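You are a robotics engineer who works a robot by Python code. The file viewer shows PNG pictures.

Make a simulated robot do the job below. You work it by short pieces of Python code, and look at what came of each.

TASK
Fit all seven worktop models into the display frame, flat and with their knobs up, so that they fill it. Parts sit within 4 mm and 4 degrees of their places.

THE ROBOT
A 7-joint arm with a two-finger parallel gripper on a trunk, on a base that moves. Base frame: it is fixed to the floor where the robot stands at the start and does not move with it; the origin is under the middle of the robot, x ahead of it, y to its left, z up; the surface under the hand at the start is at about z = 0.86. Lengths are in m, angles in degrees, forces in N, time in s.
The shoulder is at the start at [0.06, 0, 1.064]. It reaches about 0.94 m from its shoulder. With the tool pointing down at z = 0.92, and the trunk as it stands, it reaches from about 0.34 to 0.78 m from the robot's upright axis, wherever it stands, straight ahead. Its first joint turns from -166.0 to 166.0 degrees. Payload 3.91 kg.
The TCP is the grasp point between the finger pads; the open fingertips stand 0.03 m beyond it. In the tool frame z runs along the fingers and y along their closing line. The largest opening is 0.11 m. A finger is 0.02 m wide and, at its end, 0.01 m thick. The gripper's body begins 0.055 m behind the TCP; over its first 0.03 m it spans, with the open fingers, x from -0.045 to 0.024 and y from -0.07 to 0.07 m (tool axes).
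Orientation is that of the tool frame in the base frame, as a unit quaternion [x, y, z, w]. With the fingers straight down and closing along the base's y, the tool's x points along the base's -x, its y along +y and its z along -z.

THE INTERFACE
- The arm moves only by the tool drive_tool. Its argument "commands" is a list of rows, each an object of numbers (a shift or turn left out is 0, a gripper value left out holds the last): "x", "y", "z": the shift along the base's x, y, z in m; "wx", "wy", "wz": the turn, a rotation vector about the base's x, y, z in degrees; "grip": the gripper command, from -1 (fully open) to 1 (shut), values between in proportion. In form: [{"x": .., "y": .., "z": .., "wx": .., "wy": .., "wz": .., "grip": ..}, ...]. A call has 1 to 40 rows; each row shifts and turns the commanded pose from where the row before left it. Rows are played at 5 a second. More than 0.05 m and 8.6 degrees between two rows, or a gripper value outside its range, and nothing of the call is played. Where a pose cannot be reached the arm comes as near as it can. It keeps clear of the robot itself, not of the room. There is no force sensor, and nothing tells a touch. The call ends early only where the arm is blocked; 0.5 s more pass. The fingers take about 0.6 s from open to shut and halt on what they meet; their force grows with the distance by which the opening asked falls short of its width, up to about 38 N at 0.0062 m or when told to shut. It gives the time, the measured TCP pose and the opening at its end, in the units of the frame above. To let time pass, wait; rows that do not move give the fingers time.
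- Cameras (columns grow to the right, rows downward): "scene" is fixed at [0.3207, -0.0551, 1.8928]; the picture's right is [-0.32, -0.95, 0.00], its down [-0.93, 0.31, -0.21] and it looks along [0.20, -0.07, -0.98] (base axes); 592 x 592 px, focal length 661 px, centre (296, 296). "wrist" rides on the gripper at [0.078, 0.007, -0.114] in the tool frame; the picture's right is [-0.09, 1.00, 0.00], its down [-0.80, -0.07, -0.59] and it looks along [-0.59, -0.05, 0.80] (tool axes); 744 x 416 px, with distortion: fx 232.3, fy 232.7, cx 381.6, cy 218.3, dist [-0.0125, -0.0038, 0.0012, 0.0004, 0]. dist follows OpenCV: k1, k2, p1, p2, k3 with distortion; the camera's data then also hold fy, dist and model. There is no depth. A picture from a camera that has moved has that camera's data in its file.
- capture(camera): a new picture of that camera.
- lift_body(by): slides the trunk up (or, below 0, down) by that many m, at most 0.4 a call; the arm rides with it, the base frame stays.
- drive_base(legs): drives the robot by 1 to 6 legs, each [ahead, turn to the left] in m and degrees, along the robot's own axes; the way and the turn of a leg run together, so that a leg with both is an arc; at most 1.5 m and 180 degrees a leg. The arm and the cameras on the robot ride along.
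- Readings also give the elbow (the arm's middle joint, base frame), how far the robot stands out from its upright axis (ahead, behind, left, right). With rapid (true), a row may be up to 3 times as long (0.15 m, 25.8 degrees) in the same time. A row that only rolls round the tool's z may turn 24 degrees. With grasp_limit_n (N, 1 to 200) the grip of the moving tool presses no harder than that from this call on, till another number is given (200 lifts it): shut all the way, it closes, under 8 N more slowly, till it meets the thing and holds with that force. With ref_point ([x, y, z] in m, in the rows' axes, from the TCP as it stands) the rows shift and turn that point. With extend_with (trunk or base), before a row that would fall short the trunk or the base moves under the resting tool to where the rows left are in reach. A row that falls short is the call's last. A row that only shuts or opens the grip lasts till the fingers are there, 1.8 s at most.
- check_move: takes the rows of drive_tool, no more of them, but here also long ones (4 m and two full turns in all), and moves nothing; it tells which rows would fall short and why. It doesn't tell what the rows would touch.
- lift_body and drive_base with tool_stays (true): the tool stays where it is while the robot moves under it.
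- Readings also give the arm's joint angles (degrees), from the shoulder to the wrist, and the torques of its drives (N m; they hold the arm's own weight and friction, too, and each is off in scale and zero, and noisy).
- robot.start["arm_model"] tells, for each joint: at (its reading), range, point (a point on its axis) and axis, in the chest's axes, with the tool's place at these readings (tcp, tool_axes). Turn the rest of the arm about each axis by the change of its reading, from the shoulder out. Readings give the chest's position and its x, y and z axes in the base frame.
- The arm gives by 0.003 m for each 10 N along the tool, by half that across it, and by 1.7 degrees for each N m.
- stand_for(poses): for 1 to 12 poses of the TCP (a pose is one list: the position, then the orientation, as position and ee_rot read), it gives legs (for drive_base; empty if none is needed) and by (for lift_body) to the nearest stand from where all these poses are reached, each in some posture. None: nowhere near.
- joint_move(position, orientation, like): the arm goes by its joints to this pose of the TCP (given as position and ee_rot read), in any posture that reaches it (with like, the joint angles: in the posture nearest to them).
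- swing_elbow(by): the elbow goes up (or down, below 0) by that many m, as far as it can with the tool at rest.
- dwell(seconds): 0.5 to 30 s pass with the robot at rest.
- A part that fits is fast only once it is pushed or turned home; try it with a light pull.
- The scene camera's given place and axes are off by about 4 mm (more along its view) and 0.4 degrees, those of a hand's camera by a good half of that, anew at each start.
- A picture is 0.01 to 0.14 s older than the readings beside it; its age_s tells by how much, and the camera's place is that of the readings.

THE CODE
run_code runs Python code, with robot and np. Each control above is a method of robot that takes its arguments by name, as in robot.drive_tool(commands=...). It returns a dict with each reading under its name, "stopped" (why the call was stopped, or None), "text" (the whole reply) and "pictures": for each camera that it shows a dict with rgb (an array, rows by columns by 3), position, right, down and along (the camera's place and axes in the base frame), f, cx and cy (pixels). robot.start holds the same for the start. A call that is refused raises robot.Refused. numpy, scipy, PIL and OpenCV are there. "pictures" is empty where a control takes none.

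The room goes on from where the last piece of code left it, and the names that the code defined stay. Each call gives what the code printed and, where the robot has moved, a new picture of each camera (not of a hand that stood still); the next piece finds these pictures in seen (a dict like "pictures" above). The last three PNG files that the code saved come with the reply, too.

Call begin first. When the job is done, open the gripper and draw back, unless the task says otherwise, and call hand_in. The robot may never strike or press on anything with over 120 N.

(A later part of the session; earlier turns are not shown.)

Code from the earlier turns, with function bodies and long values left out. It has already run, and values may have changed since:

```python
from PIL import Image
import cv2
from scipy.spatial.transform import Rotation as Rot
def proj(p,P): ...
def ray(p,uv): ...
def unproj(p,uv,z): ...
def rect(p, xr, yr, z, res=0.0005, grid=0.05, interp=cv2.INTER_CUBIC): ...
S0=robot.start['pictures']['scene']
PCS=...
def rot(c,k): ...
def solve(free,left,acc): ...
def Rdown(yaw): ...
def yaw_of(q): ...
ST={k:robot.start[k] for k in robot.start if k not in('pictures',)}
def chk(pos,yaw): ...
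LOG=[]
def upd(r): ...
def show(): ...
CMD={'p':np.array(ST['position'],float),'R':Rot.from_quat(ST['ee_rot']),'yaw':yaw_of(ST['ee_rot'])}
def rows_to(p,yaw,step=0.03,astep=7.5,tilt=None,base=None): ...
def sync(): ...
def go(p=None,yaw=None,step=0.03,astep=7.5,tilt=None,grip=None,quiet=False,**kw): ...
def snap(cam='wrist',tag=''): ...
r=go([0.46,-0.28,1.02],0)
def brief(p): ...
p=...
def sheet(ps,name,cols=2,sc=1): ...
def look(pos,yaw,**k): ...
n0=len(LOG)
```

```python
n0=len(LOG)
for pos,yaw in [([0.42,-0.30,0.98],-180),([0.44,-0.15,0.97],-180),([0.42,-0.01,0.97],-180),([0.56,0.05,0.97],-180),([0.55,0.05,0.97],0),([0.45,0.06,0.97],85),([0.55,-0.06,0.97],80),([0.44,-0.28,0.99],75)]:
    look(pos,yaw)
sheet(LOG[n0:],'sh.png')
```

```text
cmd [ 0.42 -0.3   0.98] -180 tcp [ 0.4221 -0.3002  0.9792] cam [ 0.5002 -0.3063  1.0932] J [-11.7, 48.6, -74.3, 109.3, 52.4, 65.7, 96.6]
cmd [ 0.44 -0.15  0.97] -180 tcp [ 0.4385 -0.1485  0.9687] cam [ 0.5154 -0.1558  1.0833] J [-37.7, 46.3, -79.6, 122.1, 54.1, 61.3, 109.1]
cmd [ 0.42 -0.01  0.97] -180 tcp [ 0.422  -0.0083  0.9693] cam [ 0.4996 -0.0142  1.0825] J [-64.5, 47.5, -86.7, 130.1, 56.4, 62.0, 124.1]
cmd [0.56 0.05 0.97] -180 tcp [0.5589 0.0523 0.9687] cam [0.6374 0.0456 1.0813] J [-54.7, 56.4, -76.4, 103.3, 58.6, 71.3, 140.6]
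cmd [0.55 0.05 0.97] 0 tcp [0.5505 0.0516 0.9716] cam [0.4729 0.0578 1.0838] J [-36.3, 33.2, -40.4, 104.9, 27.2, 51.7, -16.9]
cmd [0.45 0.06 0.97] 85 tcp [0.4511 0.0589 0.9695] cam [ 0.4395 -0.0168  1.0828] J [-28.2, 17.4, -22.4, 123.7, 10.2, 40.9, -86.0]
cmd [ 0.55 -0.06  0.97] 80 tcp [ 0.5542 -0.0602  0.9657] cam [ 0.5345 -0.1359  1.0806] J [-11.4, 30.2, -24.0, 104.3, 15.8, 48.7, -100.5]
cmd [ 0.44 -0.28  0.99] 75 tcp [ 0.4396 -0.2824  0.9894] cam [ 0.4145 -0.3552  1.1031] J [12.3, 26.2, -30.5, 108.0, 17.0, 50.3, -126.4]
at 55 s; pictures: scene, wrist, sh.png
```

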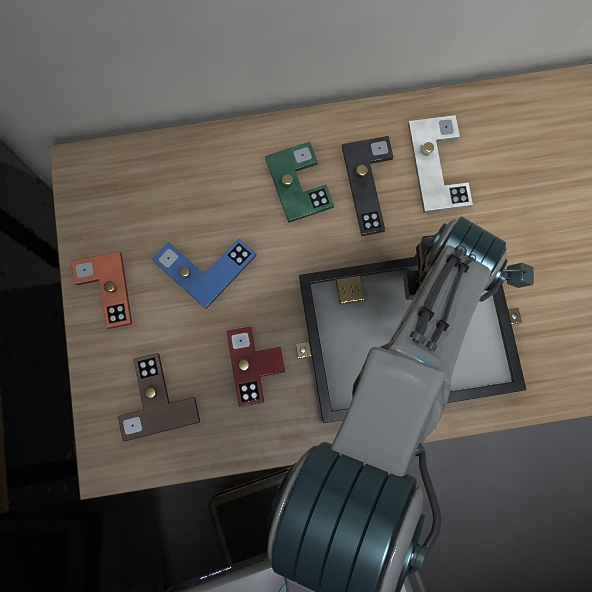

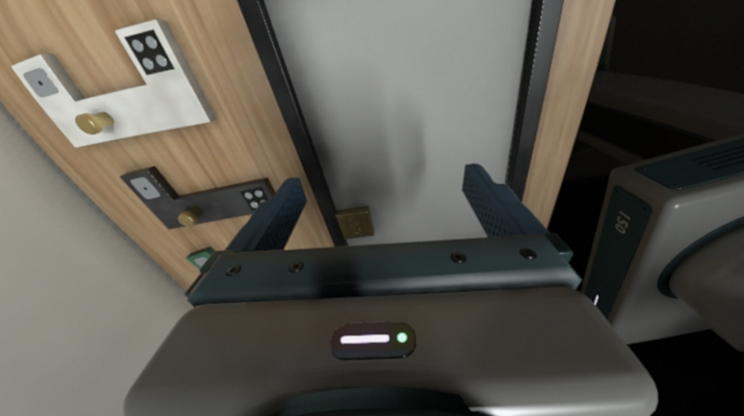

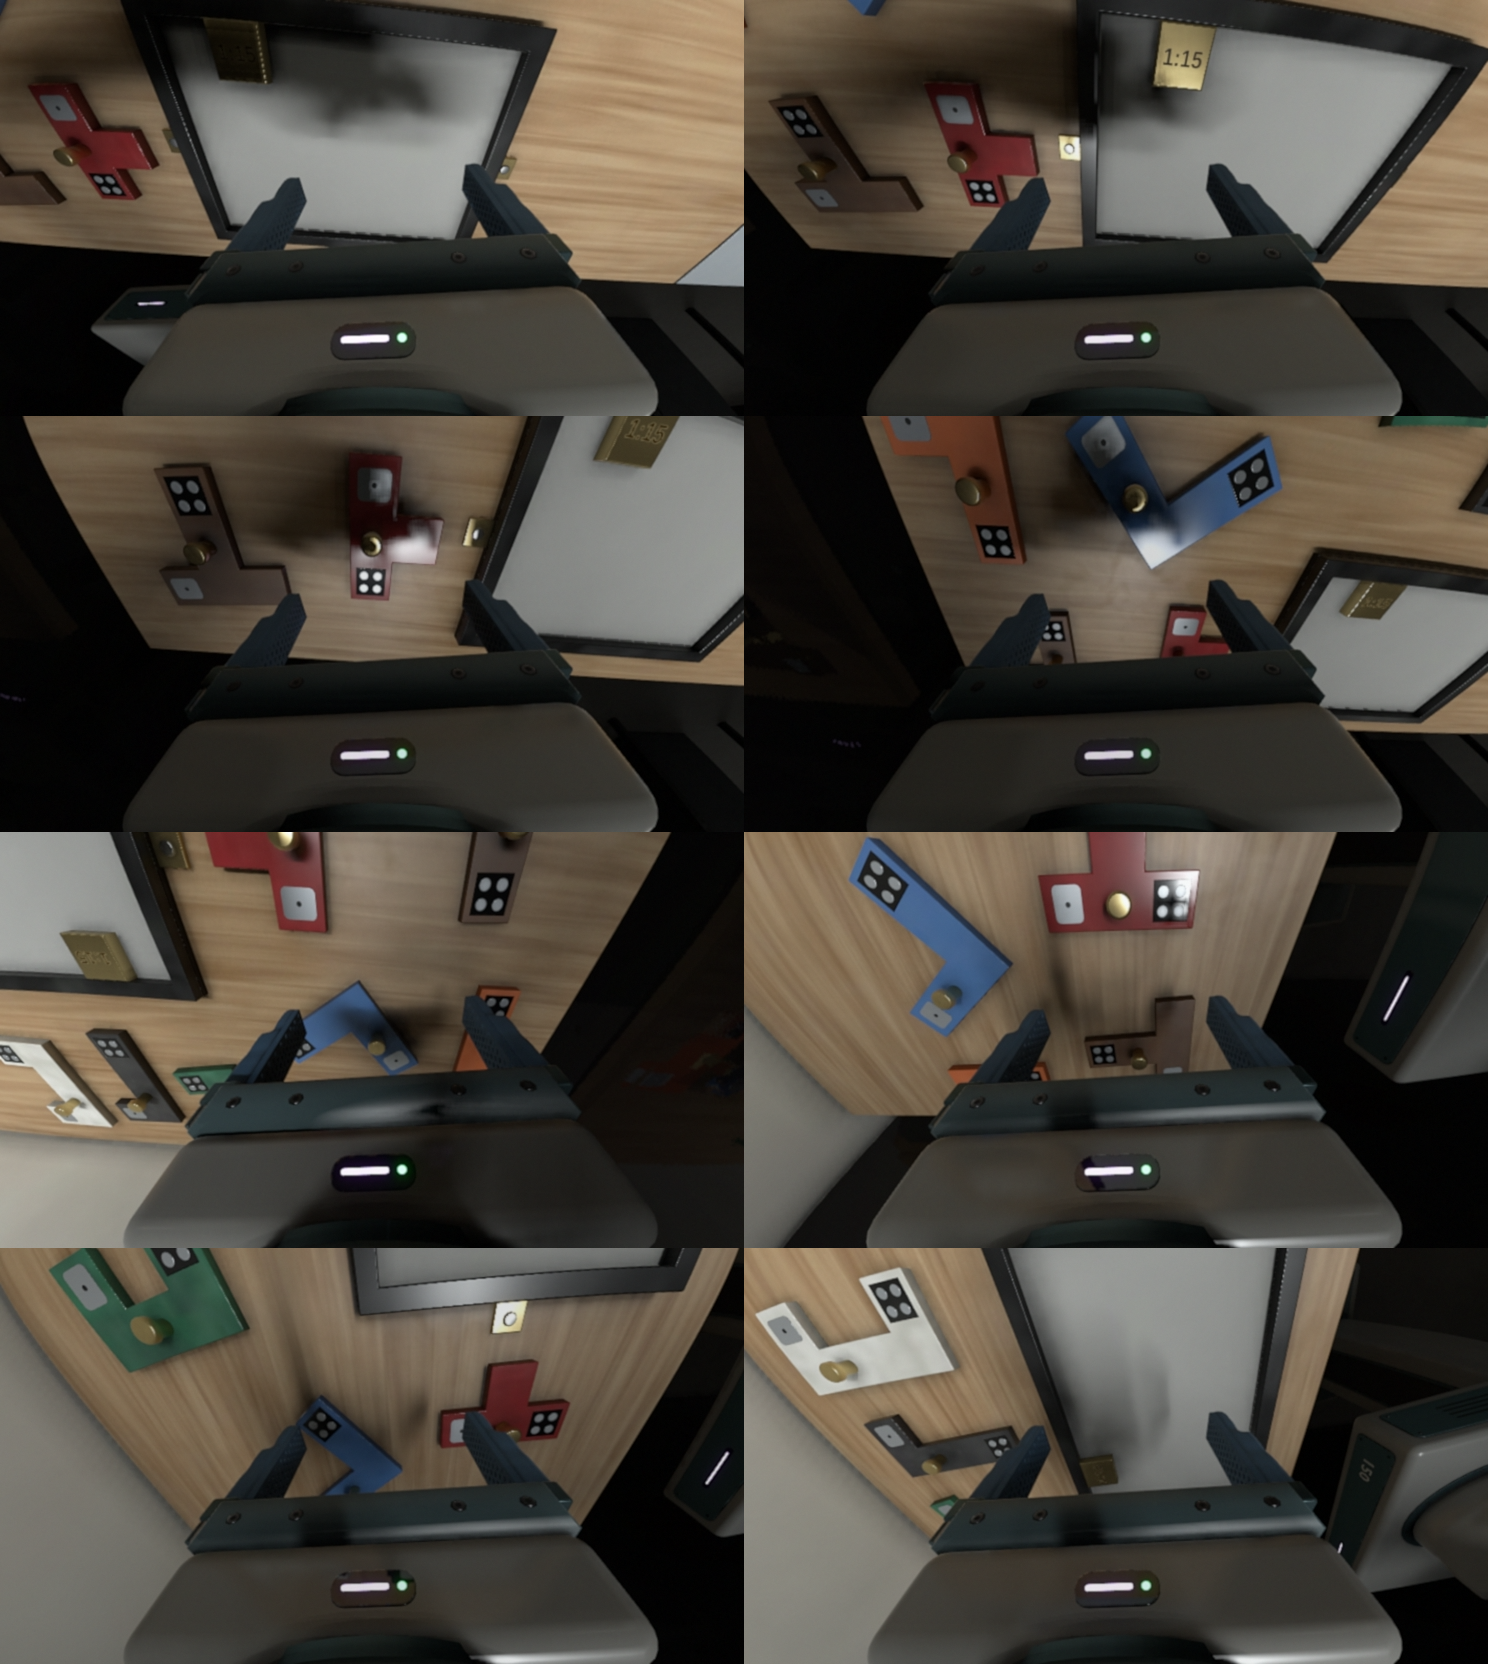

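```python
def px2w(c,r): return np.array([0.85-r*0.0006,0.4-c*0.0006])
FE={'green':((1019,166),(1020,300)),'dark':((1228,215),(1134,406)),'white':((1425,214),(1386,412)),'orange':((364,290),(413,431)),'blue':((584,330),(766,381)),'red':((699,604),(680,737)),'brown':((375,723),(452,595))}
FE={n:[px2w(*a) for a in v] for n,v in FE.items()}
for n in FE: print(n,FE[n],np.linalg.norm(FE[n][0]-FE[n][1]))
a=rect(LOG[3],(0.38,0.53),(-0.09,0.04),0.87,0.0002,grid=0.02)
b=rect(LOG[4],(0.38,0.53),(0.07,0.20),0.87,0.0002,grid=0.02)
sheet([a,b],'a.png')
def crop(p,P,h=40,sc=6):
    u,v=np.round(proj(p,P)).astype(int); im=cv2.copyMakeBorder(p['rgb'],h,h,h,h,0)
    return cv2.resize(im[v:v+2*h,u:u+2*h],None,fx=sc,fy=sc,interpolation=cv2.INTER_CUBIC)
sheet([crop(LOG[7],[0.69,-0.41,0.88]),crop(LOG[6],[0.634,0.15,0.88]),crop(LOG[6],[0.69,-0.41,0.88]),crop(LOG[22],[0.69,-0.41,0.88]),crop(LOG[2],[0.455,0.135,0.88]),crop(LOG[13],[0.715,-0.173,0.88])],'b.png',3)
```

```text
green [array([ 0.7504, -0.2114]), array([ 0.67 , -0.212])] 0.08040223877480032
dark [array([ 0.721 , -0.3368]), array([ 0.6064, -0.2804])] 0.1277267395653705
white [array([ 0.7216, -0.455 ]), array([ 0.6028, -0.4316])] 0.1210826164236634
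orange [array([0.676 , 0.1816]), array([0.5914, 0.1522])] 0.08956293876375429
blue [array([0.652 , 0.0496]), array([ 0.6214, -0.0596])] 0.11340634902861478
red [array([ 0.4876, -0.0194]), array([ 0.4078, -0.008 ])] 0.08061017305526645
brown [array([0.4162, 0.175 ]), array([0.493 , 0.1288])] 0.08962521966500277
at 55 s; pictures: a.png, b.png
```

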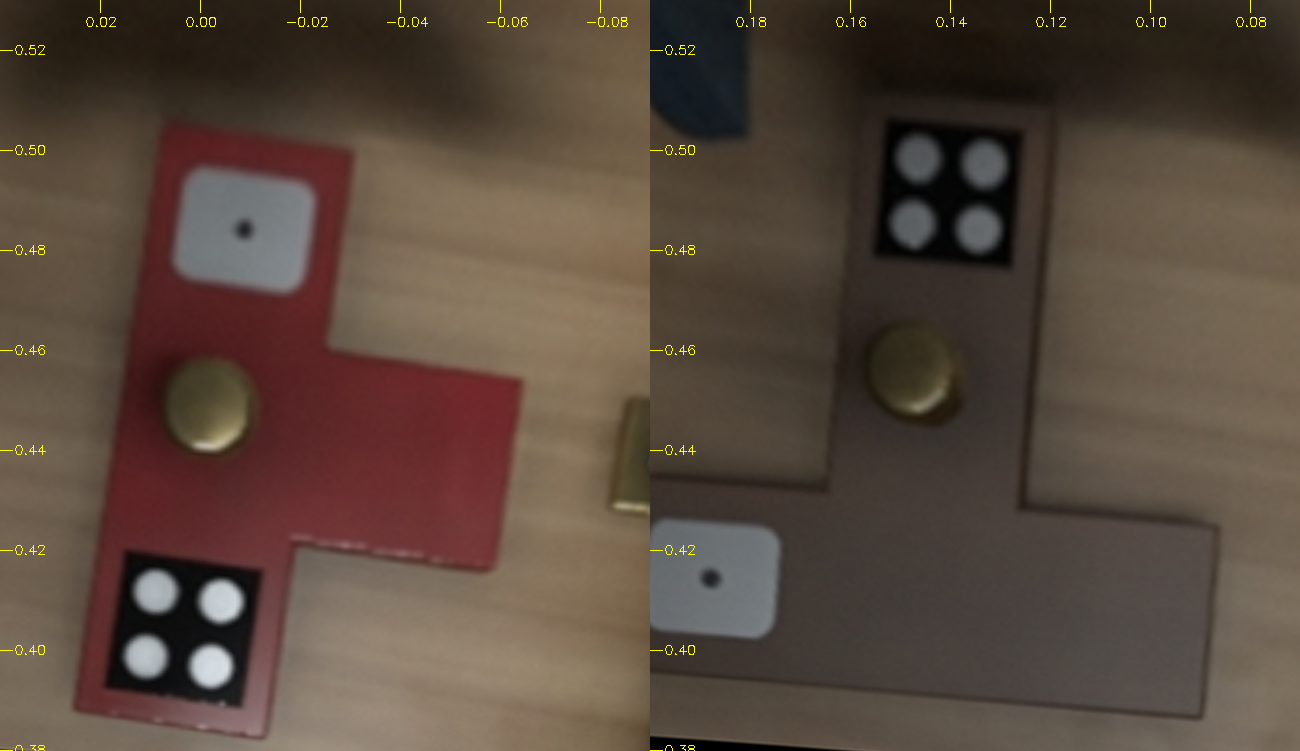

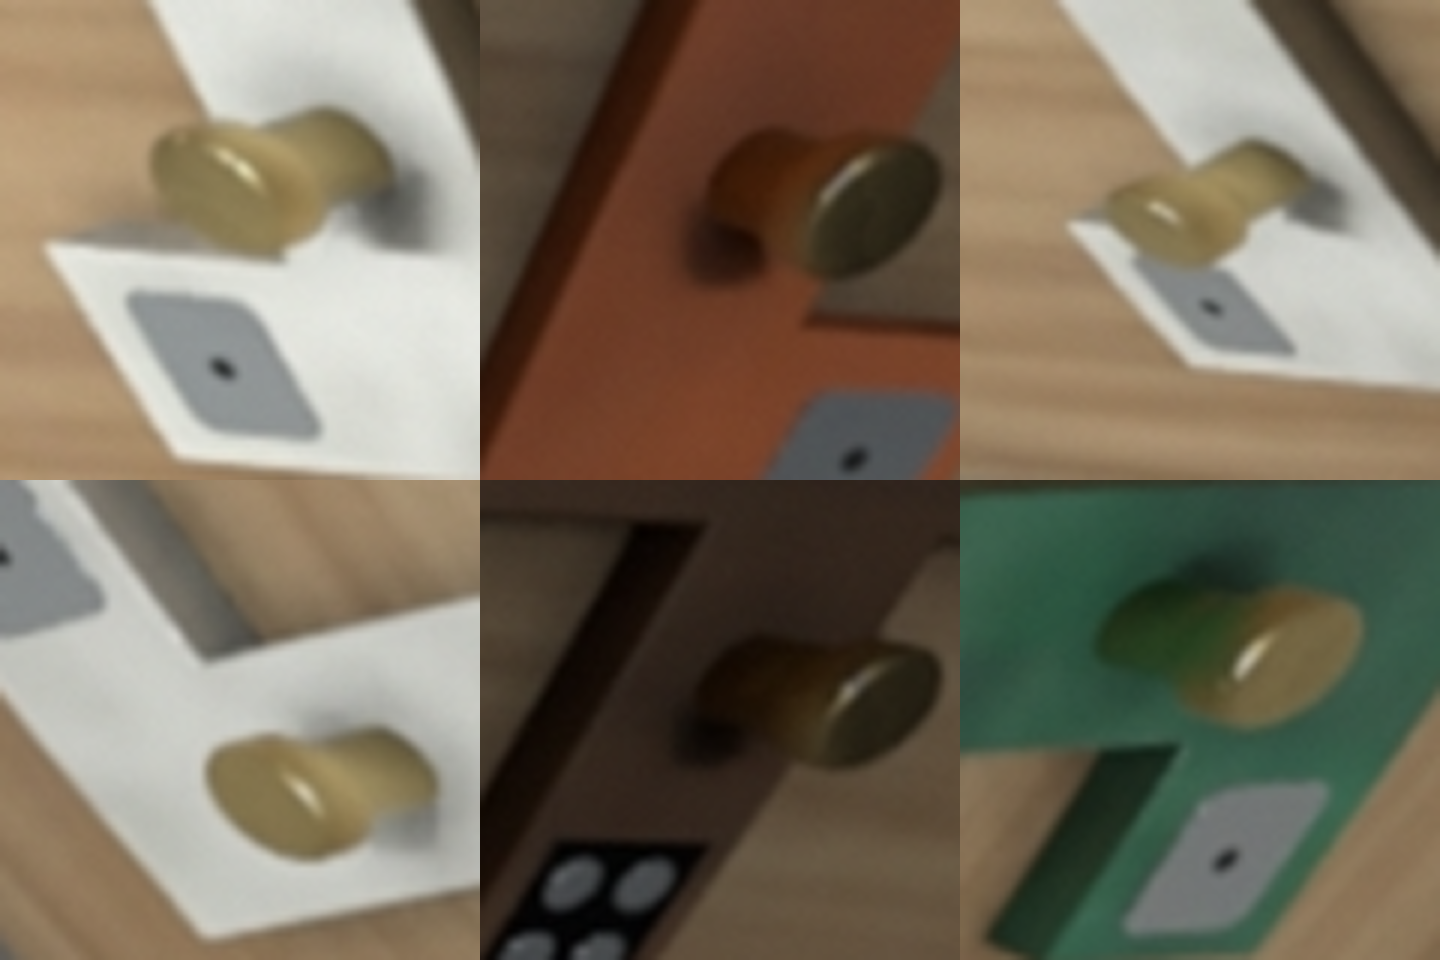

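```python
from scipy.optimize import least_squares
PITCH=0.04
MARK={'green':((0,1),(2,1)),'dark':((0,1),(3,0)),'white':((0,1),(3,1)),'orange':((0,0),(2,1)),'blue':((0,0),(2,2)),'red':((0,0),(2,0)),'brown':((2,0),(0,1))}
def loc(n,cell):
    k=PCS[n][1]; return np.array([-(cell[0]-k[0]),-(cell[1]-k[1])],float)
def R2(t):
    t=np.radians(t); return np.array([[np.cos(t),-np.sin(t)],[np.sin(t),np.cos(t)]])
POSE={}
for n in FE:
    a,b=loc(n,MARK[n][0])*PITCH,loc(n,MARK[n][1])*PITCH
    d=FE[n][1]-FE[n][0]; t=np.degrees(np.arctan2(d[1],d[0])-np.arctan2(*(b-a)[::-1])); t=(t+180)%360-180
    o=(FE[n][0]+FE[n][1])/2-R2(t)@(a+b)/2
    POSE[n]=np.array([*o,t]); print(n,POSE[n].round(4))
# mask of the hand in the wrist picture
def handmask(opening=0.11):
    m=np.ones((416,744),np.uint8)
    cv2.fillPoly(m,[np.array([[110,416],[180,290],[212,248],[225,245],[262,200],[288,173],[304,174],[311,205],[292,246],[482,233],[458,190],[462,162],[482,160],[520,186],[552,230],[578,250],[586,285],[665,390],[665,416]])],0)
    return m
HM=handmask()
RES=0.0002
def tmpl(kind):
    h=0.0125 if kind==1 else 0.008
    g=np.arange(-round(h/RES),round(h/RES)+1)*RES; X,Y=np.meshgrid(g,g,indexing='ij')
    if kind==1: t=(np.hypot(abs(X)-0.0065,abs(Y)-0.0065)<0.0046).astype(np.float32)
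    else: t=(np.hypot(X,Y)>0.0018).astype(np.float32)
    return cv2.GaussianBlur(t,(0,0),3.0)
TM=[tmpl(0),tmpl(1)]
def patch(p,c,Rm,h,res=RES,color=False):
    g=np.arange(-round(h/res),round(h/res)+1)*res; X,Y=np.meshgrid(g,g,indexing='ij')
    P=np.asarray(c)+X[...,None]*Rm[:,0]+Y[...,None]*Rm[:,1]
    uv=proj(p,P).astype(np.float32)
    src=p['rgb'].astype(np.float32)
    if not color: src=src.mean(2)
    return cv2.remap(src,uv[...,0],uv[...,1],cv2.INTER_CUBIC),uv
def Rz(t): return Rot.from_euler('z',t,degrees=True).as_matrix()
def visible(p,P,mask=True):
    P=np.atleast_2d(P); d=P-p['position']; z=d@p['along']
    if (z<0.02).any(): return False
    r2=((d@p['right'])**2+(d@p['down'])**2)/z**2
    if (r2>3.2).any(): return False
    uv=proj(p,P); H,W=p['rgb'].shape[:2]
    if (uv<2).any() or (uv[:,0]>W-3).any() or (uv[:,1]>H-3).any(): return False
    if W==744 and mask:
        m=p.get('mask',HM)
        if not m[uv[:,1].astype(int),uv[:,0].astype(int)].all(): return False
    return True
def find(p,c,Rm,kind,search=0.008):
    T=TM[kind]; h=(T.shape[0]//2)*RES
    if not visible(p,c): return None
    im,_=patch(p,c,Rm,h+search)
    s=cv2.matchTemplate(im,T,cv2.TM_CCOEFF_NORMED)
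    i,j=np.unravel_index(s.argmax(),s.shape)
    if min(i,j)==0 or max(i,j)==s.shape[0]-1: return None
    di=0.5*(s[i-1,j]-s[i+1,j])/(s[i-1,j]-2*s[i,j]+s[i+1,j]); dj=0.5*(s[i,j-1]-s[i,j+1])/(s[i,j-1]-2*s[i,j]+s[i,j+1])
    o=(np.array([i+di,j+dj])-s.shape[0]//2)*RES
    P=np.asarray(c)+Rm[:,:2]@o
    hh=h if kind==1 else 0.005
    if not visible(p,[P+Rm[:,:2]@(np.array([a,b])*hh) for a in(-1,1) for b in(-1,1)]): return None
    return proj(p,P),float(s[i,j]),o
def markpos(n,k,pose,z,pitch=PITCH):
    return np.array([*(pose[:2]+R2(pose[2])@loc(n,MARK[n][k])*pitch),z])
OBS=[]
for vi,p in enumerate(LOG):
    out=[]
    for n in POSE:
        for k in (0,1):
            c=markpos(n,k,POSE[n],0.87)+[-0.004,0.011,0]
            f=find(p,c,Rz(POSE[n][2]),k,0.012)
            if f and f[1]>0.75: OBS.append((vi,n,k,f[0])); out.append('%s%d(%.0f,%.0f)'%(n[:3],k,*(R2(POSE[n][2])@f[2]*1000)))
    print(vi,' '.join(out))
SOBS=[]
for n in POSE:
    for k in (0,1):
        f=find(S0,markpos(n,k,POSE[n],0.87),Rz(POSE[n][2]),k,0.004); print(n,k,f); SOBS.append((n,k,f[0]))
```

```text
green [ 0.7099 -0.1717  0.4276]
dark [ 0.6862 -0.2915 -7.769 ]
white [  0.6896  -0.4079 -11.1429]
orange [ 0.6311  0.1471 -7.4018]
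blue [ 0.6171  0.0299 29.3461]
red [ 0.4477 -0.0137 -8.1301]
brown [ 0.453   0.132  -4.4645]
0 dar1(-4,2) ora0(1,2) ora1(1,3) red0(-0,2) red1(-1,3)
1 ora1(6,5) red0(4,4) red1(3,5) bro1(5,6)
2 whi1(-5,1) ora0(3,0) ora1(2,1) red0(1,-0) red1(0,1) bro1(2,2)
3 whi1(-5,-0) red0(1,-0) red1(0,0) bro0(2,3) bro1(2,1)
4 dar1(-2,-0) red0(1,-1) red1(1,-0) bro0(2,2) bro1(2,0)
5 gre0(-2,-4) gre1(-3,-4) dar0(-4,-4) ora1(0,-0) blu0(-0,-2) blu1(-2,-3)
6 gre1(-2,-1) dar0(-3,-1) dar1(-3,0) whi0(-5,-1) ora0(2,2) ora1(1,2) blu0(0,0) blu1(-1,-0)
7 gre0(-2,0) gre1(-2,1) dar0(-3,1) whi0(-5,2) blu0(0,2)
8 gre1(-1,3) dar0(-2,2) whi0(-4,1)
9 dar0(-0,3) whi0(-3,3)
10 gre0(1,1) gre1(0,2) dar0(-0,1) dar1(-0,3)
11 blu0(2,2) blu1(1,1) red0(0,2) red1(-0,3)
12 gre0(-1,-0) blu0(2,1) blu1(0,0) red0(1,2)
13 gre0(3,-0) gre1(1,-0) dar0(1,-0)
14 dar0(2,1) dar1(2,3) whi0(-0,0)
15 red0(5,1) red1(5,1)
16 red1(3,2) bro0(5,4) bro1(5,3)
17 red1(4,2) bro0(6,2) bro1(5,2)
18 ora1(5,1) blu1(3,-1)
19 dar1(-4,2) blu0(-1,0) red0(-1,1) bro1(0,2)
20 blu0(4,-2) blu1(2,-2) red0(3,-1) bro1(4,-0)
21 gre0(2,-2) red1(1,1)
22 dar0(0,-2) whi0(-1,-2) whi1(-2,-0)
green 0 (array([302.18554498, 154.46864479]), 0.98133385181427, array([0.00055078, 0.0002176 ]))
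green 1 (array([318.50915338, 197.98552191]), 0.9746277332305908, array([-9.34469283e-05,  6.21563733e-05]))
dark 0 (array([379.25684921, 147.64365364]), 0.9792882800102234, array([0.00079932, 0.00021431]))
dark 1 (array([370.68816967, 220.29688264]), 0.978022038936615, array([-0.00017216,  0.00102436]))
white 0 (array([445.75827133, 126.49035704]), 0.9783560633659363, array([ 2.82182509e-04, -2.53315091e-05]))
white 1 (array([458.60205538, 194.46469755]), 0.9691051840782166, array([-0.00092453,  0.00049843]))
orange 0 (array([ 84.0452895 , 269.45861597]), 0.9812397360801697, array([5.22077978e-05, 3.68953398e-04]))
orange 1 (array([116.01250163, 313.06016225]), 0.9812905192375183, array([-8.70508730e-05,  2.17571421e-04]))
blue 0 (array([167.89688746, 257.60635652]), 0.9742324352264404, array([0.00012671, 0.00010912]))
blue 1 (array([238.69838579, 253.99182411]), 0.9797316193580627, array([-9.01183963e-05, -1.70459098e-04]))
red 0 (array([240.16208989, 340.32252223]), 0.9751546382904053, array([ 0.00038614, -0.00013338]))
red 1 (array([248.76458693, 391.40687739]), 0.9786197543144226, array([-3.13075781e-06, -3.23308378e-05]))
brown 0 (array([132.06077391, 425.21049359]), 0.9767706394195557, array([6.19062372e-06, 5.38559371e-04]))
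brown 1 (array([147.45844044, 367.56689433]), 0.9815626740455627, array([0.00011493, 0.00035892]))
at 55 s; pictures: none, as the robot has not moved
```

```python
def camR(p):
    M=np.stack([p['right'],p['down'],p['along']],1); U,_,Vt=np.linalg.svd(M); return U@Vt
def setcam(p,pos,M):
    q=dict(p); q['position']=pos; q['right'],q['down'],q['along']=M[:,0],M[:,1],M[:,2]; return q
# nominal camera in tool frame
Ms=[];ts=[]
for p in LOG:
    Rt=Rot.from_quat(p['q']); Ms.append(Rt.inv()*Rot.from_matrix(camR(p))); ts.append(Rt.inv().apply(p['position']-p['tcp']))
ts=np.array(ts); RC0=Rot.concatenate(Ms).mean(); TC0=ts.mean(0)
print('TC0',TC0,ts.std(0)); print(RC0.as_matrix().T.round(4), np.std([(m*RC0.inv()).as_rotvec(degrees=True) for m in Ms],0))
def toolpose(p,src='cam'):
    if src=='cam':
        Rt=Rot.from_matrix(camR(p))*RC0.inv(); return p['position']-Rt.apply(TC0),Rt
    if src=='tcp': return p['tcp'],Rot.from_quat(p['q'])
    if src=='cmd': return p['cmd']['p'],p['cmd']['R']
def camfrom(p,t,Rt,he):
    return setcam(p,t+Rt.apply(TC0+he[:3]),(Rt*Rot.from_rotvec(he[3:],degrees=True)*RC0).as_matrix())
NAMES=list(POSE)
def BA(src,sp=0.001,sa=0.15,views=None,spx=0.2,verbose=True):
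    views=views or sorted({o[0] for o in OBS}); nv=len(views)
    tp={v:toolpose(LOG[v],src) for v in views}
    x0=np.concatenate([np.concatenate([POSE[n]+[-0.004,0.011,0] for n in NAMES]),[0.87,0.04],np.zeros(6),np.zeros(6),np.zeros(6*nv)])
    byv={v:[o for o in OBS if o[0]==v] for v in views}
    def unpack(x): return {n:x[3*i:3*i+3] for i,n in enumerate(NAMES)},x[21],x[22],x[23:29],x[29:35],x[35:].reshape(nv,6)
    def res(x):
        po,z,pit,he,sc,dv=unpack(x); r=[]
        mp={(n,k):markpos(n,k,po[n],z,pit) for n in NAMES for k in(0,1)}
        for i,v in enumerate(views):
            t,Rt=tp[v]; c=camfrom(LOG[v],t+dv[i,:3],Rot.from_rotvec(dv[i,3:],degrees=True)*Rt,he)
            r.append(((proj(c,np.array([mp[o[1],o[2]] for o in byv[v]]))-np.array([o[3] for o in byv[v]]))/spx).ravel())
        s=setcam(S0,S0['position']+sc[:3],Rot.from_rotvec(sc[3:],degrees=True).as_matrix()@camR(S0))
        r.append(((proj(s,np.array([mp[o[0],o[1]] for o in SOBS]))-np.array([o[2] for o in SOBS]))/0.12).ravel())
        r+= [he[:3]/0.003,he[3:]/0.4,sc[:3]/0.006,sc[3:]/0.6,(dv[:,:3]/sp).ravel(),(dv[:,3:]/sa).ravel()]
        return np.concatenate(r)
    sol=least_squares(res,x0,x_scale='jac',loss='soft_l1',f_scale=2.0)
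    po,z,pit,he,sc,dv=unpack(sol.x); no=2*sum(len(b) for b in byv.values())
    print(src,'cost',sol.cost,'px rms',np.sqrt(np.mean(sol.fun[:no]**2))*spx,'scene',np.sqrt(np.mean(sol.fun[no:no+28]**2))*0.12,'z',z,'pitch',pit,'\n he',he.round(4),'sc',sc.round(4),'\n dv std',dv.std(0).round(4))
    return po,z,pit,he,sc,dict(zip(views,dv)),sol
RB={s:BA(s) for s in('cam','tcp','cmd')}
```

```text
TC0 [ 0.07752288  0.00633199 -0.11387773] [0.00072697 0.00076485 0.00092378]
[[-8.710e-02  9.962e-01 -6.000e-04]
 [-8.010e-01 -7.040e-02 -5.944e-01]
 [-5.922e-01 -5.130e-02  8.041e-01]] [0.07295218 0.08408533 0.09689489]
cam cost 19.668307067943285 px rms 0.04715919073474424 scene 0.03585846506822925 z 0.8719356391284547 pitch 0.040047546776382455 
 he [-0.0012  0.0004 -0.      0.1041 -0.1882 -0.2299] sc [ 1.800e-03  3.800e-03  2.000e-04  4.727e-01  2.238e-01 -2.096e-01] 
 dv std [0.0006 0.0006 0.0005 0.033  0.0443 0.0509]
tcp cost 21.035815317424365 px rms 0.04895668737760514 scene 0.0324021883738906 z 0.8720290835637097 pitch 0.040025944384623556 
 he [-0.0011  0.0003 -0.      0.0812 -0.1862 -0.2021] sc [ 1.700e-03  3.600e-03 -2.000e-04  4.890e-01  2.269e-01 -2.402e-01] 
 dv std [0.0004 0.0004 0.0007 0.0303 0.0471 0.0735]
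cmd cost 55.797930456090825 px rms 0.05529991323451742 scene 0.0427139852463835 z 0.8720222355145727 pitch 0.04003177851835283 
 he [-5.000e-04 -2.000e-04  1.000e-04  4.580e-02 -1.908e-01 -1.829e-01] sc [ 2.000e-04  3.100e-03 -3.000e-04  5.067e-01  1.889e-01 -3.119e-01] 
 dv std [0.0011 0.001  0.0013 0.082  0.0825 0.0853]
at 55 s; pictures: none, as the robot has not moved
```

```python
_tp=toolpose
def toolpose(p,src='avg'):
    if src!='avg': return _tp(p,src)
    a,Ra=_tp(p,'cam'); b,Rb=_tp(p,'tcp')
    return (a+b)/2,Rot.concatenate([Ra,Rb]).mean()
po,ZT,pit,HE,SC,DV,sol=BA('avg',0.0006,0.08,spx=0.08)
for n in po: print(n,po[n].round(4))
POSE0={n:po[n].copy() for n in po}
def scal(p): return setcam(p,S0['position']+SC[:3],Rot.from_rotvec(SC[3:],degrees=True).as_matrix()@camR(S0))
SCAL=scal(S0)
CAL={}
for v in DV:
    t,Rt=toolpose(LOG[v]); CAL[v]=camfrom(LOG[v],t+DV[v][:3],Rot.from_rotvec(DV[v][3:],degrees=True)*Rt,HE)
    print(v,'true-cmd',((t+DV[v][:3]-LOG[v]['cmd']['p'])*1000).round(1),(Rot.from_rotvec(DV[v][3:],degrees=True)*Rt*LOG[v]['cmd']['R'].inv()).as_rotvec(degrees=True).round(2))
sheet([rect(c,(0.26,0.58),(-0.46,-0.07),0.872,0.0005) for c in (SCAL,CAL[1],CAL[15],CAL[16])],'a.png')
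```

```text
avg cost 49.306392652677005 px rms 0.038986762833207164 scene 0.04272012782573659 z 0.8720645387763833 pitch 0.0400344283789729 
 he [-1.100e-03  4.000e-04 -1.000e-04  9.040e-02 -1.936e-01 -2.194e-01] sc [ 1.800e-03  3.700e-03  2.000e-04  4.794e-01  2.294e-01 -2.218e-01] 
 dv std [0.0004 0.0004 0.0005 0.0234 0.0446 0.0524]
green [ 0.7055 -0.1601  0.3475]
dark [ 0.6817 -0.2787 -8.1565]
white [  0.6835  -0.3944 -11.5621]
orange [ 0.6292  0.1582 -7.5474]
blue [ 0.6142  0.0409 29.1083]
red [ 4.4550e-01 -2.1000e-03 -8.4202e+00]
brown [ 0.4513  0.1441 -4.9709]
0 true-cmd [-0.2 -1.7  1. ] [-0.02  0.03 -0.03]
1 true-cmd [-0.5 -0.4  1.4] [-0.06 -0.12 -0.04]
2 true-cmd [ 2.4 -1.6 -1.3] [-0.16  0.09 -0.02]
3 true-cmd [0.7 0.6 0.9] [-0.17  0.02 -0.03]
4 true-cmd [-0.3  1.   0.5] [-0.16  0.07 -0.  ]
5 true-cmd [-0.9 -0.   1.2] [-0.03  0.2  -0.  ]
6 true-cmd [-0.9 -1.2 -0.4] [0.08 0.08 0.01]
7 true-cmd [-0.   2.8 -2.4] [-0.01 -0.06 -0.04]
8 true-cmd [ 0.9  0.5 -0.8] [ 0.01 -0.06 -0.04]
9 true-cmd [-0.3  0.4  0.4] [ 0.08 -0.04  0.  ]
10 true-cmd [0.6 1.3 0.6] [ 0.04 -0.05  0.2 ]
11 true-cmd [ 0.2 -0.6 -1.3] [ 0.04 -0.07  0.22]
12 true-cmd [0.5 0.2 3. ] [ 0.04 -0.05  0.18]
13 true-cmd [1.7 1.8 1.3] [0.05 0.01 0.19]
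14 true-cmd [0.9 1.5 1.5] [ 0.06 -0.08  0.19]
15 true-cmd [ 2.4 -0.  -0.4] [-0.07 -0.13  0.07]
16 true-cmd [-1.6  0.8 -1.1] [-0.11 -0.18  0.1 ]
17 true-cmd [ 1.9  1.6 -0.7] [-0.09 -0.19  0.1 ]
18 true-cmd [-0.8  2.  -1.8] [-0.08 -0.15  0.1 ]
19 true-cmd [0.9 1.  0.6] [ 0.25 -0.27  0.09]
20 true-cmd [ 1.7 -0.8 -0.1] [ 0.12  0.35 -0.11]
21 true-cmd [ 4.  -0.7 -3.4] [-0.02 -0.16  0.17]
22 true-cmd [ 0.3 -1.8 -0.3] [ 0.   -0.05  0.22]
at 55 s; pictures: a.png
```

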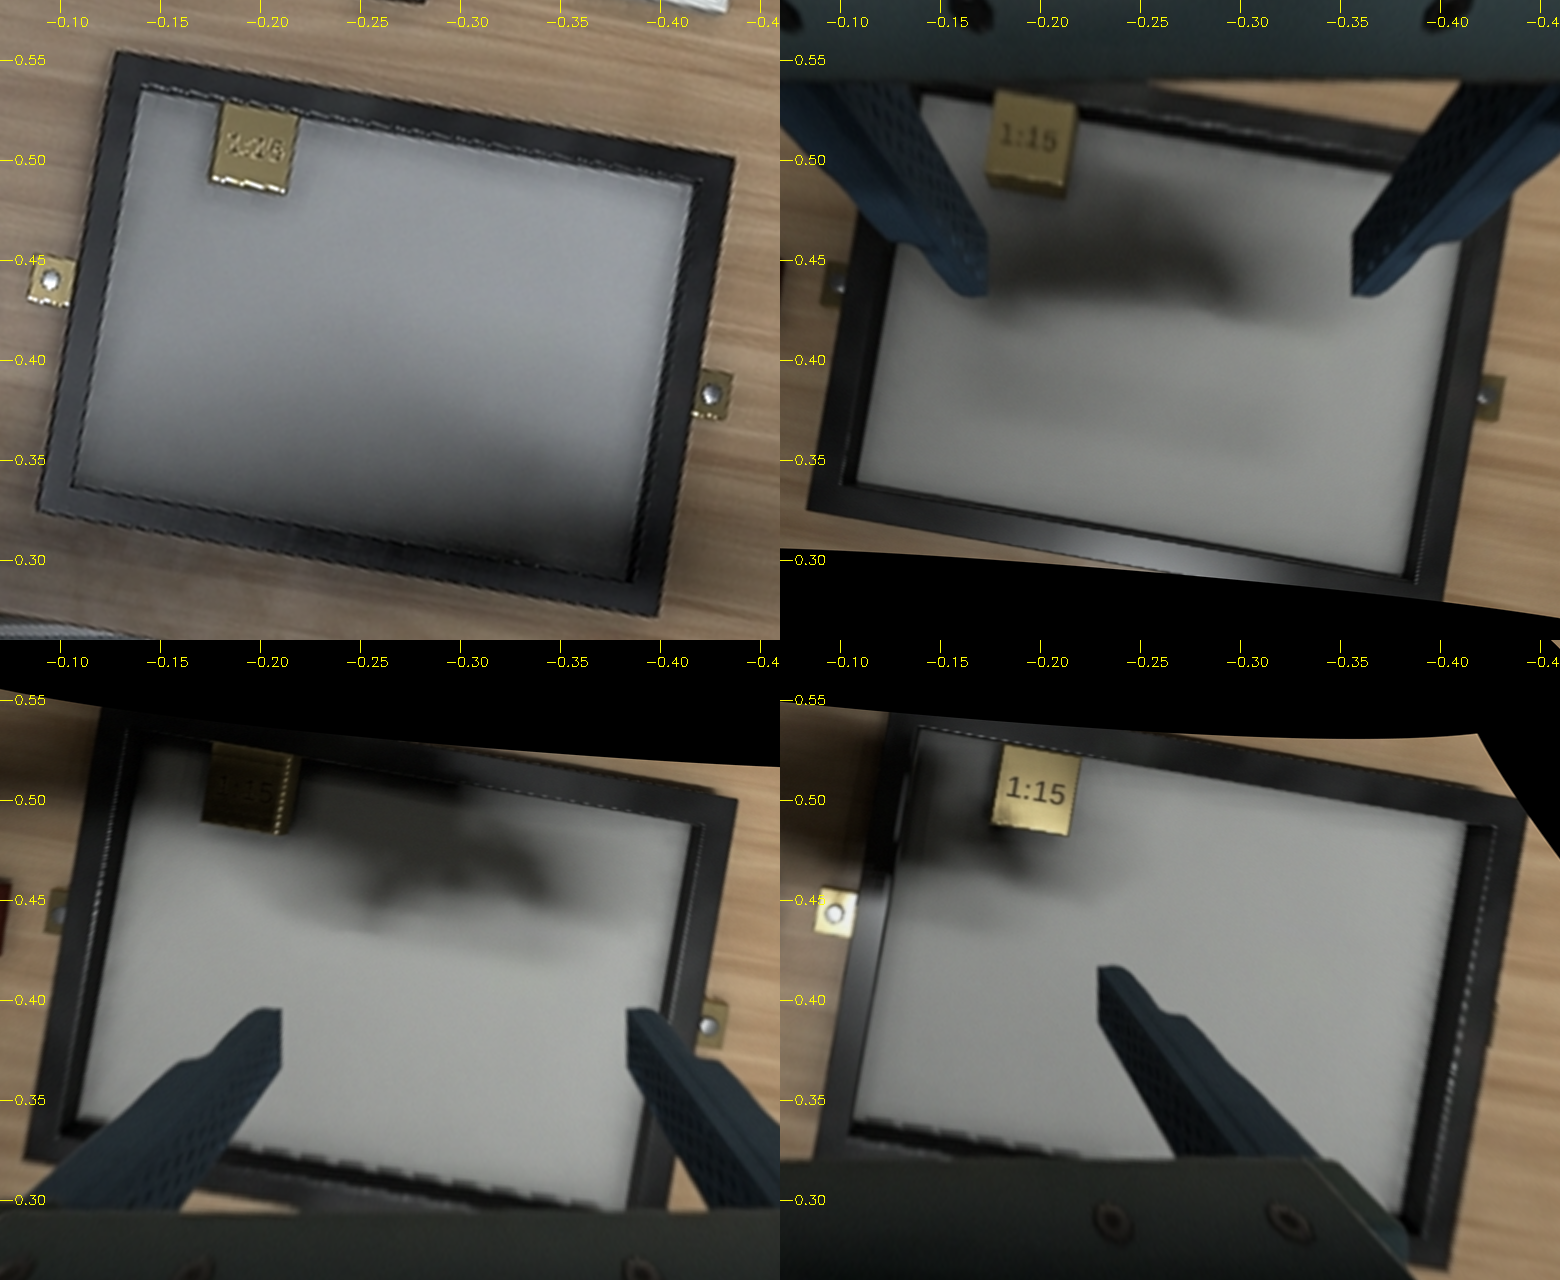

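```python
from scipy.ndimage import map_coordinates, gaussian_filter1d
def edge_meas(p,P,T,N,sr=3.0,sign=0,minc=6,color=False):
    # P point, T tangent, N outward normal (3D). returns uv, image normal, contrast
    if not visible(p,[P,P+N*0.003,P-N*0.003]): return None
    uv=proj(p,P); t=proj(p,P+T*0.001)-uv; t/=np.linalg.norm(t); n=np.array([-t[1],t[0]])
    if n@(proj(p,P+N*0.001)-uv)<0:n=-n
    s=np.arange(-sr-1,sr+1.01,0.25); w=np.arange(-2,2.1,1)
    G=uv+s[:,None,None]*n+w[None,:,None]*t
    if 'f32' not in p: p['f32']=p['rgb'].astype(np.float32)
    pr=np.stack([map_coordinates(p['f32'][...,c],[G[...,1],G[...,0]],order=1,mode='nearest').mean(1) for c in range(3)],1)
    g=gaussian_filter1d(pr,2.0,axis=0,order=1,mode='nearest')*4
    g=np.linalg.norm(g,axis=1)/1.732 if sign==0 else sign*g.mean(1)
    i=4+g[4:-4].argmax()
    if i<=4 or i>=len(g)-5 or g[i]<minc: return None
    d=0.5*(g[i-1]-g[i+1])/(g[i-1]-2*g[i]+g[i+1])
    return uv+n*(s[i]+d*0.25),n,g[i]
# frame: cx,cy,theta,a(half inner along local x),b(half inner along y),wall,zfloor,ztop,ztable
FR=np.array([0.413,-0.2625,-9.7,0.1015,0.1415,0.014,0.863,0.874,0.860])
def frame_pt(F,side,s,outer,campos):
    M=Rz(F[2]); c=np.array([F[0],F[1],0]); ax=side//2; sg=1 if side%2 else -1
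    N=M[:,ax]*sg; T=M[:,1-ax]; h=F[3+ax]+(F[5] if outer else 0)
    P=c+N*h+T*s; out=(campos-P)@N>0
    P[2]=(F[8] if out else F[7]) if outer else (F[7] if out else F[6])
    return P,T,N
def frame_obs(p,F,sr=3.0,ds=0.008,inner=True,outer_=True):
    o=[]
    for side in range(4):
        L=F[4-side//2]
        for s in np.arange(-L+0.008,L-0.006,ds):
            for outer in (0,1):
                if (outer and not outer_) or (not outer and not inner): continue
                if side==1 and not outer and 0.052<s<0.11: continue
                if side>=2 and outer and abs(s)<0.02: continue
                P,T,N=frame_pt(F,side,s,outer,p['position'])
                m=edge_meas(p,P,T,N,sr,1 if outer else -1)
                if m: o.append((side,s,outer,m[0],m[1]))
    return o
def frame_res(p,F,o):
    if not o: return np.zeros(0)
    P=np.array([frame_pt(F,a[0],a[1],a[2],p['position'])[0] for a in o])
    return ((proj(p,P)-np.array([a[3] for a in o]))*np.array([a[4] for a in o])).sum(1)
cams=[CAL[v] for v in CAL]+[SCAL]
for it,sr in enumerate((4,2.5,1.75)):
    FO=[frame_obs(c,FR,sr) for c in cams]
    s=least_squares(lambda F:np.concatenate([frame_res(c,F,o) for c,o in zip(cams,FO)]),FR,x_scale='jac',loss='soft_l1',f_scale=0.2)
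    FR=s.x; print(FR.round(5),len(s.fun),np.median(abs(s.fun)))
for i,(c,o) in enumerate(zip(cams,FO)):
    r=frame_res(c,FR,o)
    if len(o): print(i,len(o),[ '%.2f'%np.median([x for x,a in zip(r,o) if a[0]==sd and a[2]==ou]) if any(a[0]==sd and a[2]==ou for a in o) else '-' for ou in(0,1) for sd in range(4)])
```

```text
[ 0.41323 -0.26164 -9.78339  0.1001   0.1406   0.01584  0.86859  0.87826
  0.86005] 1390 0.20571968766194865
[ 0.41299 -0.26152 -9.77918  0.10027  0.14062  0.01587  0.86865  0.87862
  0.86024] 1649 0.22236576032649738
[ 0.41275 -0.26146 -9.79785  0.10056  0.14065  0.01574  0.86868  0.87863
  0.86012] 1563 0.17546851145331682
0 115 ['-', '-0.16', '0.08', '-0.27', '-', '0.20', '0.25', '-0.08']
1 105 ['-', '-0.20', '0.08', '-0.23', '0.00', '0.20', '0.34', '-0.11']
2 105 ['-', '-0.14', '0.17', '-0.11', '-', '0.14', '-0.11', '-0.35']
3 88 ['-', '-0.15', '0.23', '-0.11', '-', '0.14', '-', '-0.01']
4 83 ['-', '-0.17', '-', '0.18', '-', '-0.03', '-', '0.02']
5 2 ['-', '-', '-', '-', '-', '-', '-', '-0.46']
9 34 ['-', '-0.10', '-0.42', '-', '-', '-', '-0.33', '-']
10 82 ['1.56', '-0.23', '-0.12', '0.62', '-0.10', '-', '0.03', '0.58']
11 11 ['0.64', '-', '-', '0.28', '-0.30', '-', '-', '0.17']
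12 20 ['1.58', '-', '-', '0.07', '-', '-', '-', '0.07']
13 69 ['1.76', '0.17', '-', '0.55', '-0.65', '0.36', '-', '0.13']
14 98 ['2.04', '0.05', '-0.05', '-', '-0.16', '0.33', '0.25', '-']
15 93 ['0.34', '-0.01', '0.04', '-0.13', '0.20', '-', '0.20', '0.05']
16 104 ['0.44', '-1.27', '-0.10', '-0.15', '-', '-', '-0.32', '-0.17']
17 77 ['1.84', '-', '0.17', '-0.03', '0.22', '-', '-0.20', '0.04']
18 83 ['0.04', '-0.31', '0.15', '-0.01', '-0.01', '-', '-0.22', '-0.05']
19 56 ['-', '-0.02', '-', '-0.14', '-', '0.20', '-', '-0.16']
21 44 ['-', '1.01', '-', '0.20', '-', '-', '-', '-0.56']
22 85 ['2.06', '0.04', '-', '-', '-0.53', '0.39', '-', '-']
23 209 ['0.03', '-0.03', '-0.32', '0.20', '-0.33', '0.02', '-0.26', '-0.08']
at 55 s; pictures: none, as the robot has not moved
```

```python
def overlay(p,lines,box,sc=5):
    u0,v0,u1,v1=box
    im=cv2.resize(p['rgb'][v0:v1,u0:u1],None,fx=sc,fy=sc,interpolation=cv2.INTER_CUBIC)
    im=(255*(im/255.)**0.65).astype(np.uint8)
    for pts,col in lines:
        pts=np.asarray(pts)
        for a,b in zip(pts[:-1],pts[1:]):
            n=max(2,int(np.linalg.norm(b-a)/0.003))
            Q=a+(b-a)*np.linspace(0,1,n)[:,None]
            Q=Q[(Q-p['position'])@p['along']>0.03]
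            for q in (proj(p,Q)-[u0,v0]+0.5)*sc-0.5:
                if abs(q).max()<1e4: cv2.circle(im,(int(round(q[0])),int(round(q[1]))),1,col,-1)
    return im
def frame_lines(F):
    M=Rz(F[2]);out=[]
    for w,z,col in((0,F[6],(255,0,0)),(0,F[7],(0,255,0)),(F[5],F[7],(0,255,255)),(F[5],F[8],(255,255,0))):
        out.append(([np.array([F[0],F[1],z])+M@np.array([a*(F[3]+w),b*(F[4]+w),0]) for a,b in((1,1),(1,-1),(-1,-1),(-1,1),(1,1))],col))
    return out
sheet([overlay(CAL[13],frame_lines(FR),(220,40,380,160)),overlay(CAL[13],frame_lines(FR),(410,70,570,190)),overlay(CAL[17],frame_lines(FR),(584,170,744,290)),overlay(CAL[10],frame_lines(FR),(140,20,300,140)),overlay(CAL[1],frame_lines(FR),(180,0,340,120)),overlay(CAL[16],frame_lines(FR),(320,0,480,120))],'a.png')
```

```text
at 55 s; pictures: a.png
```

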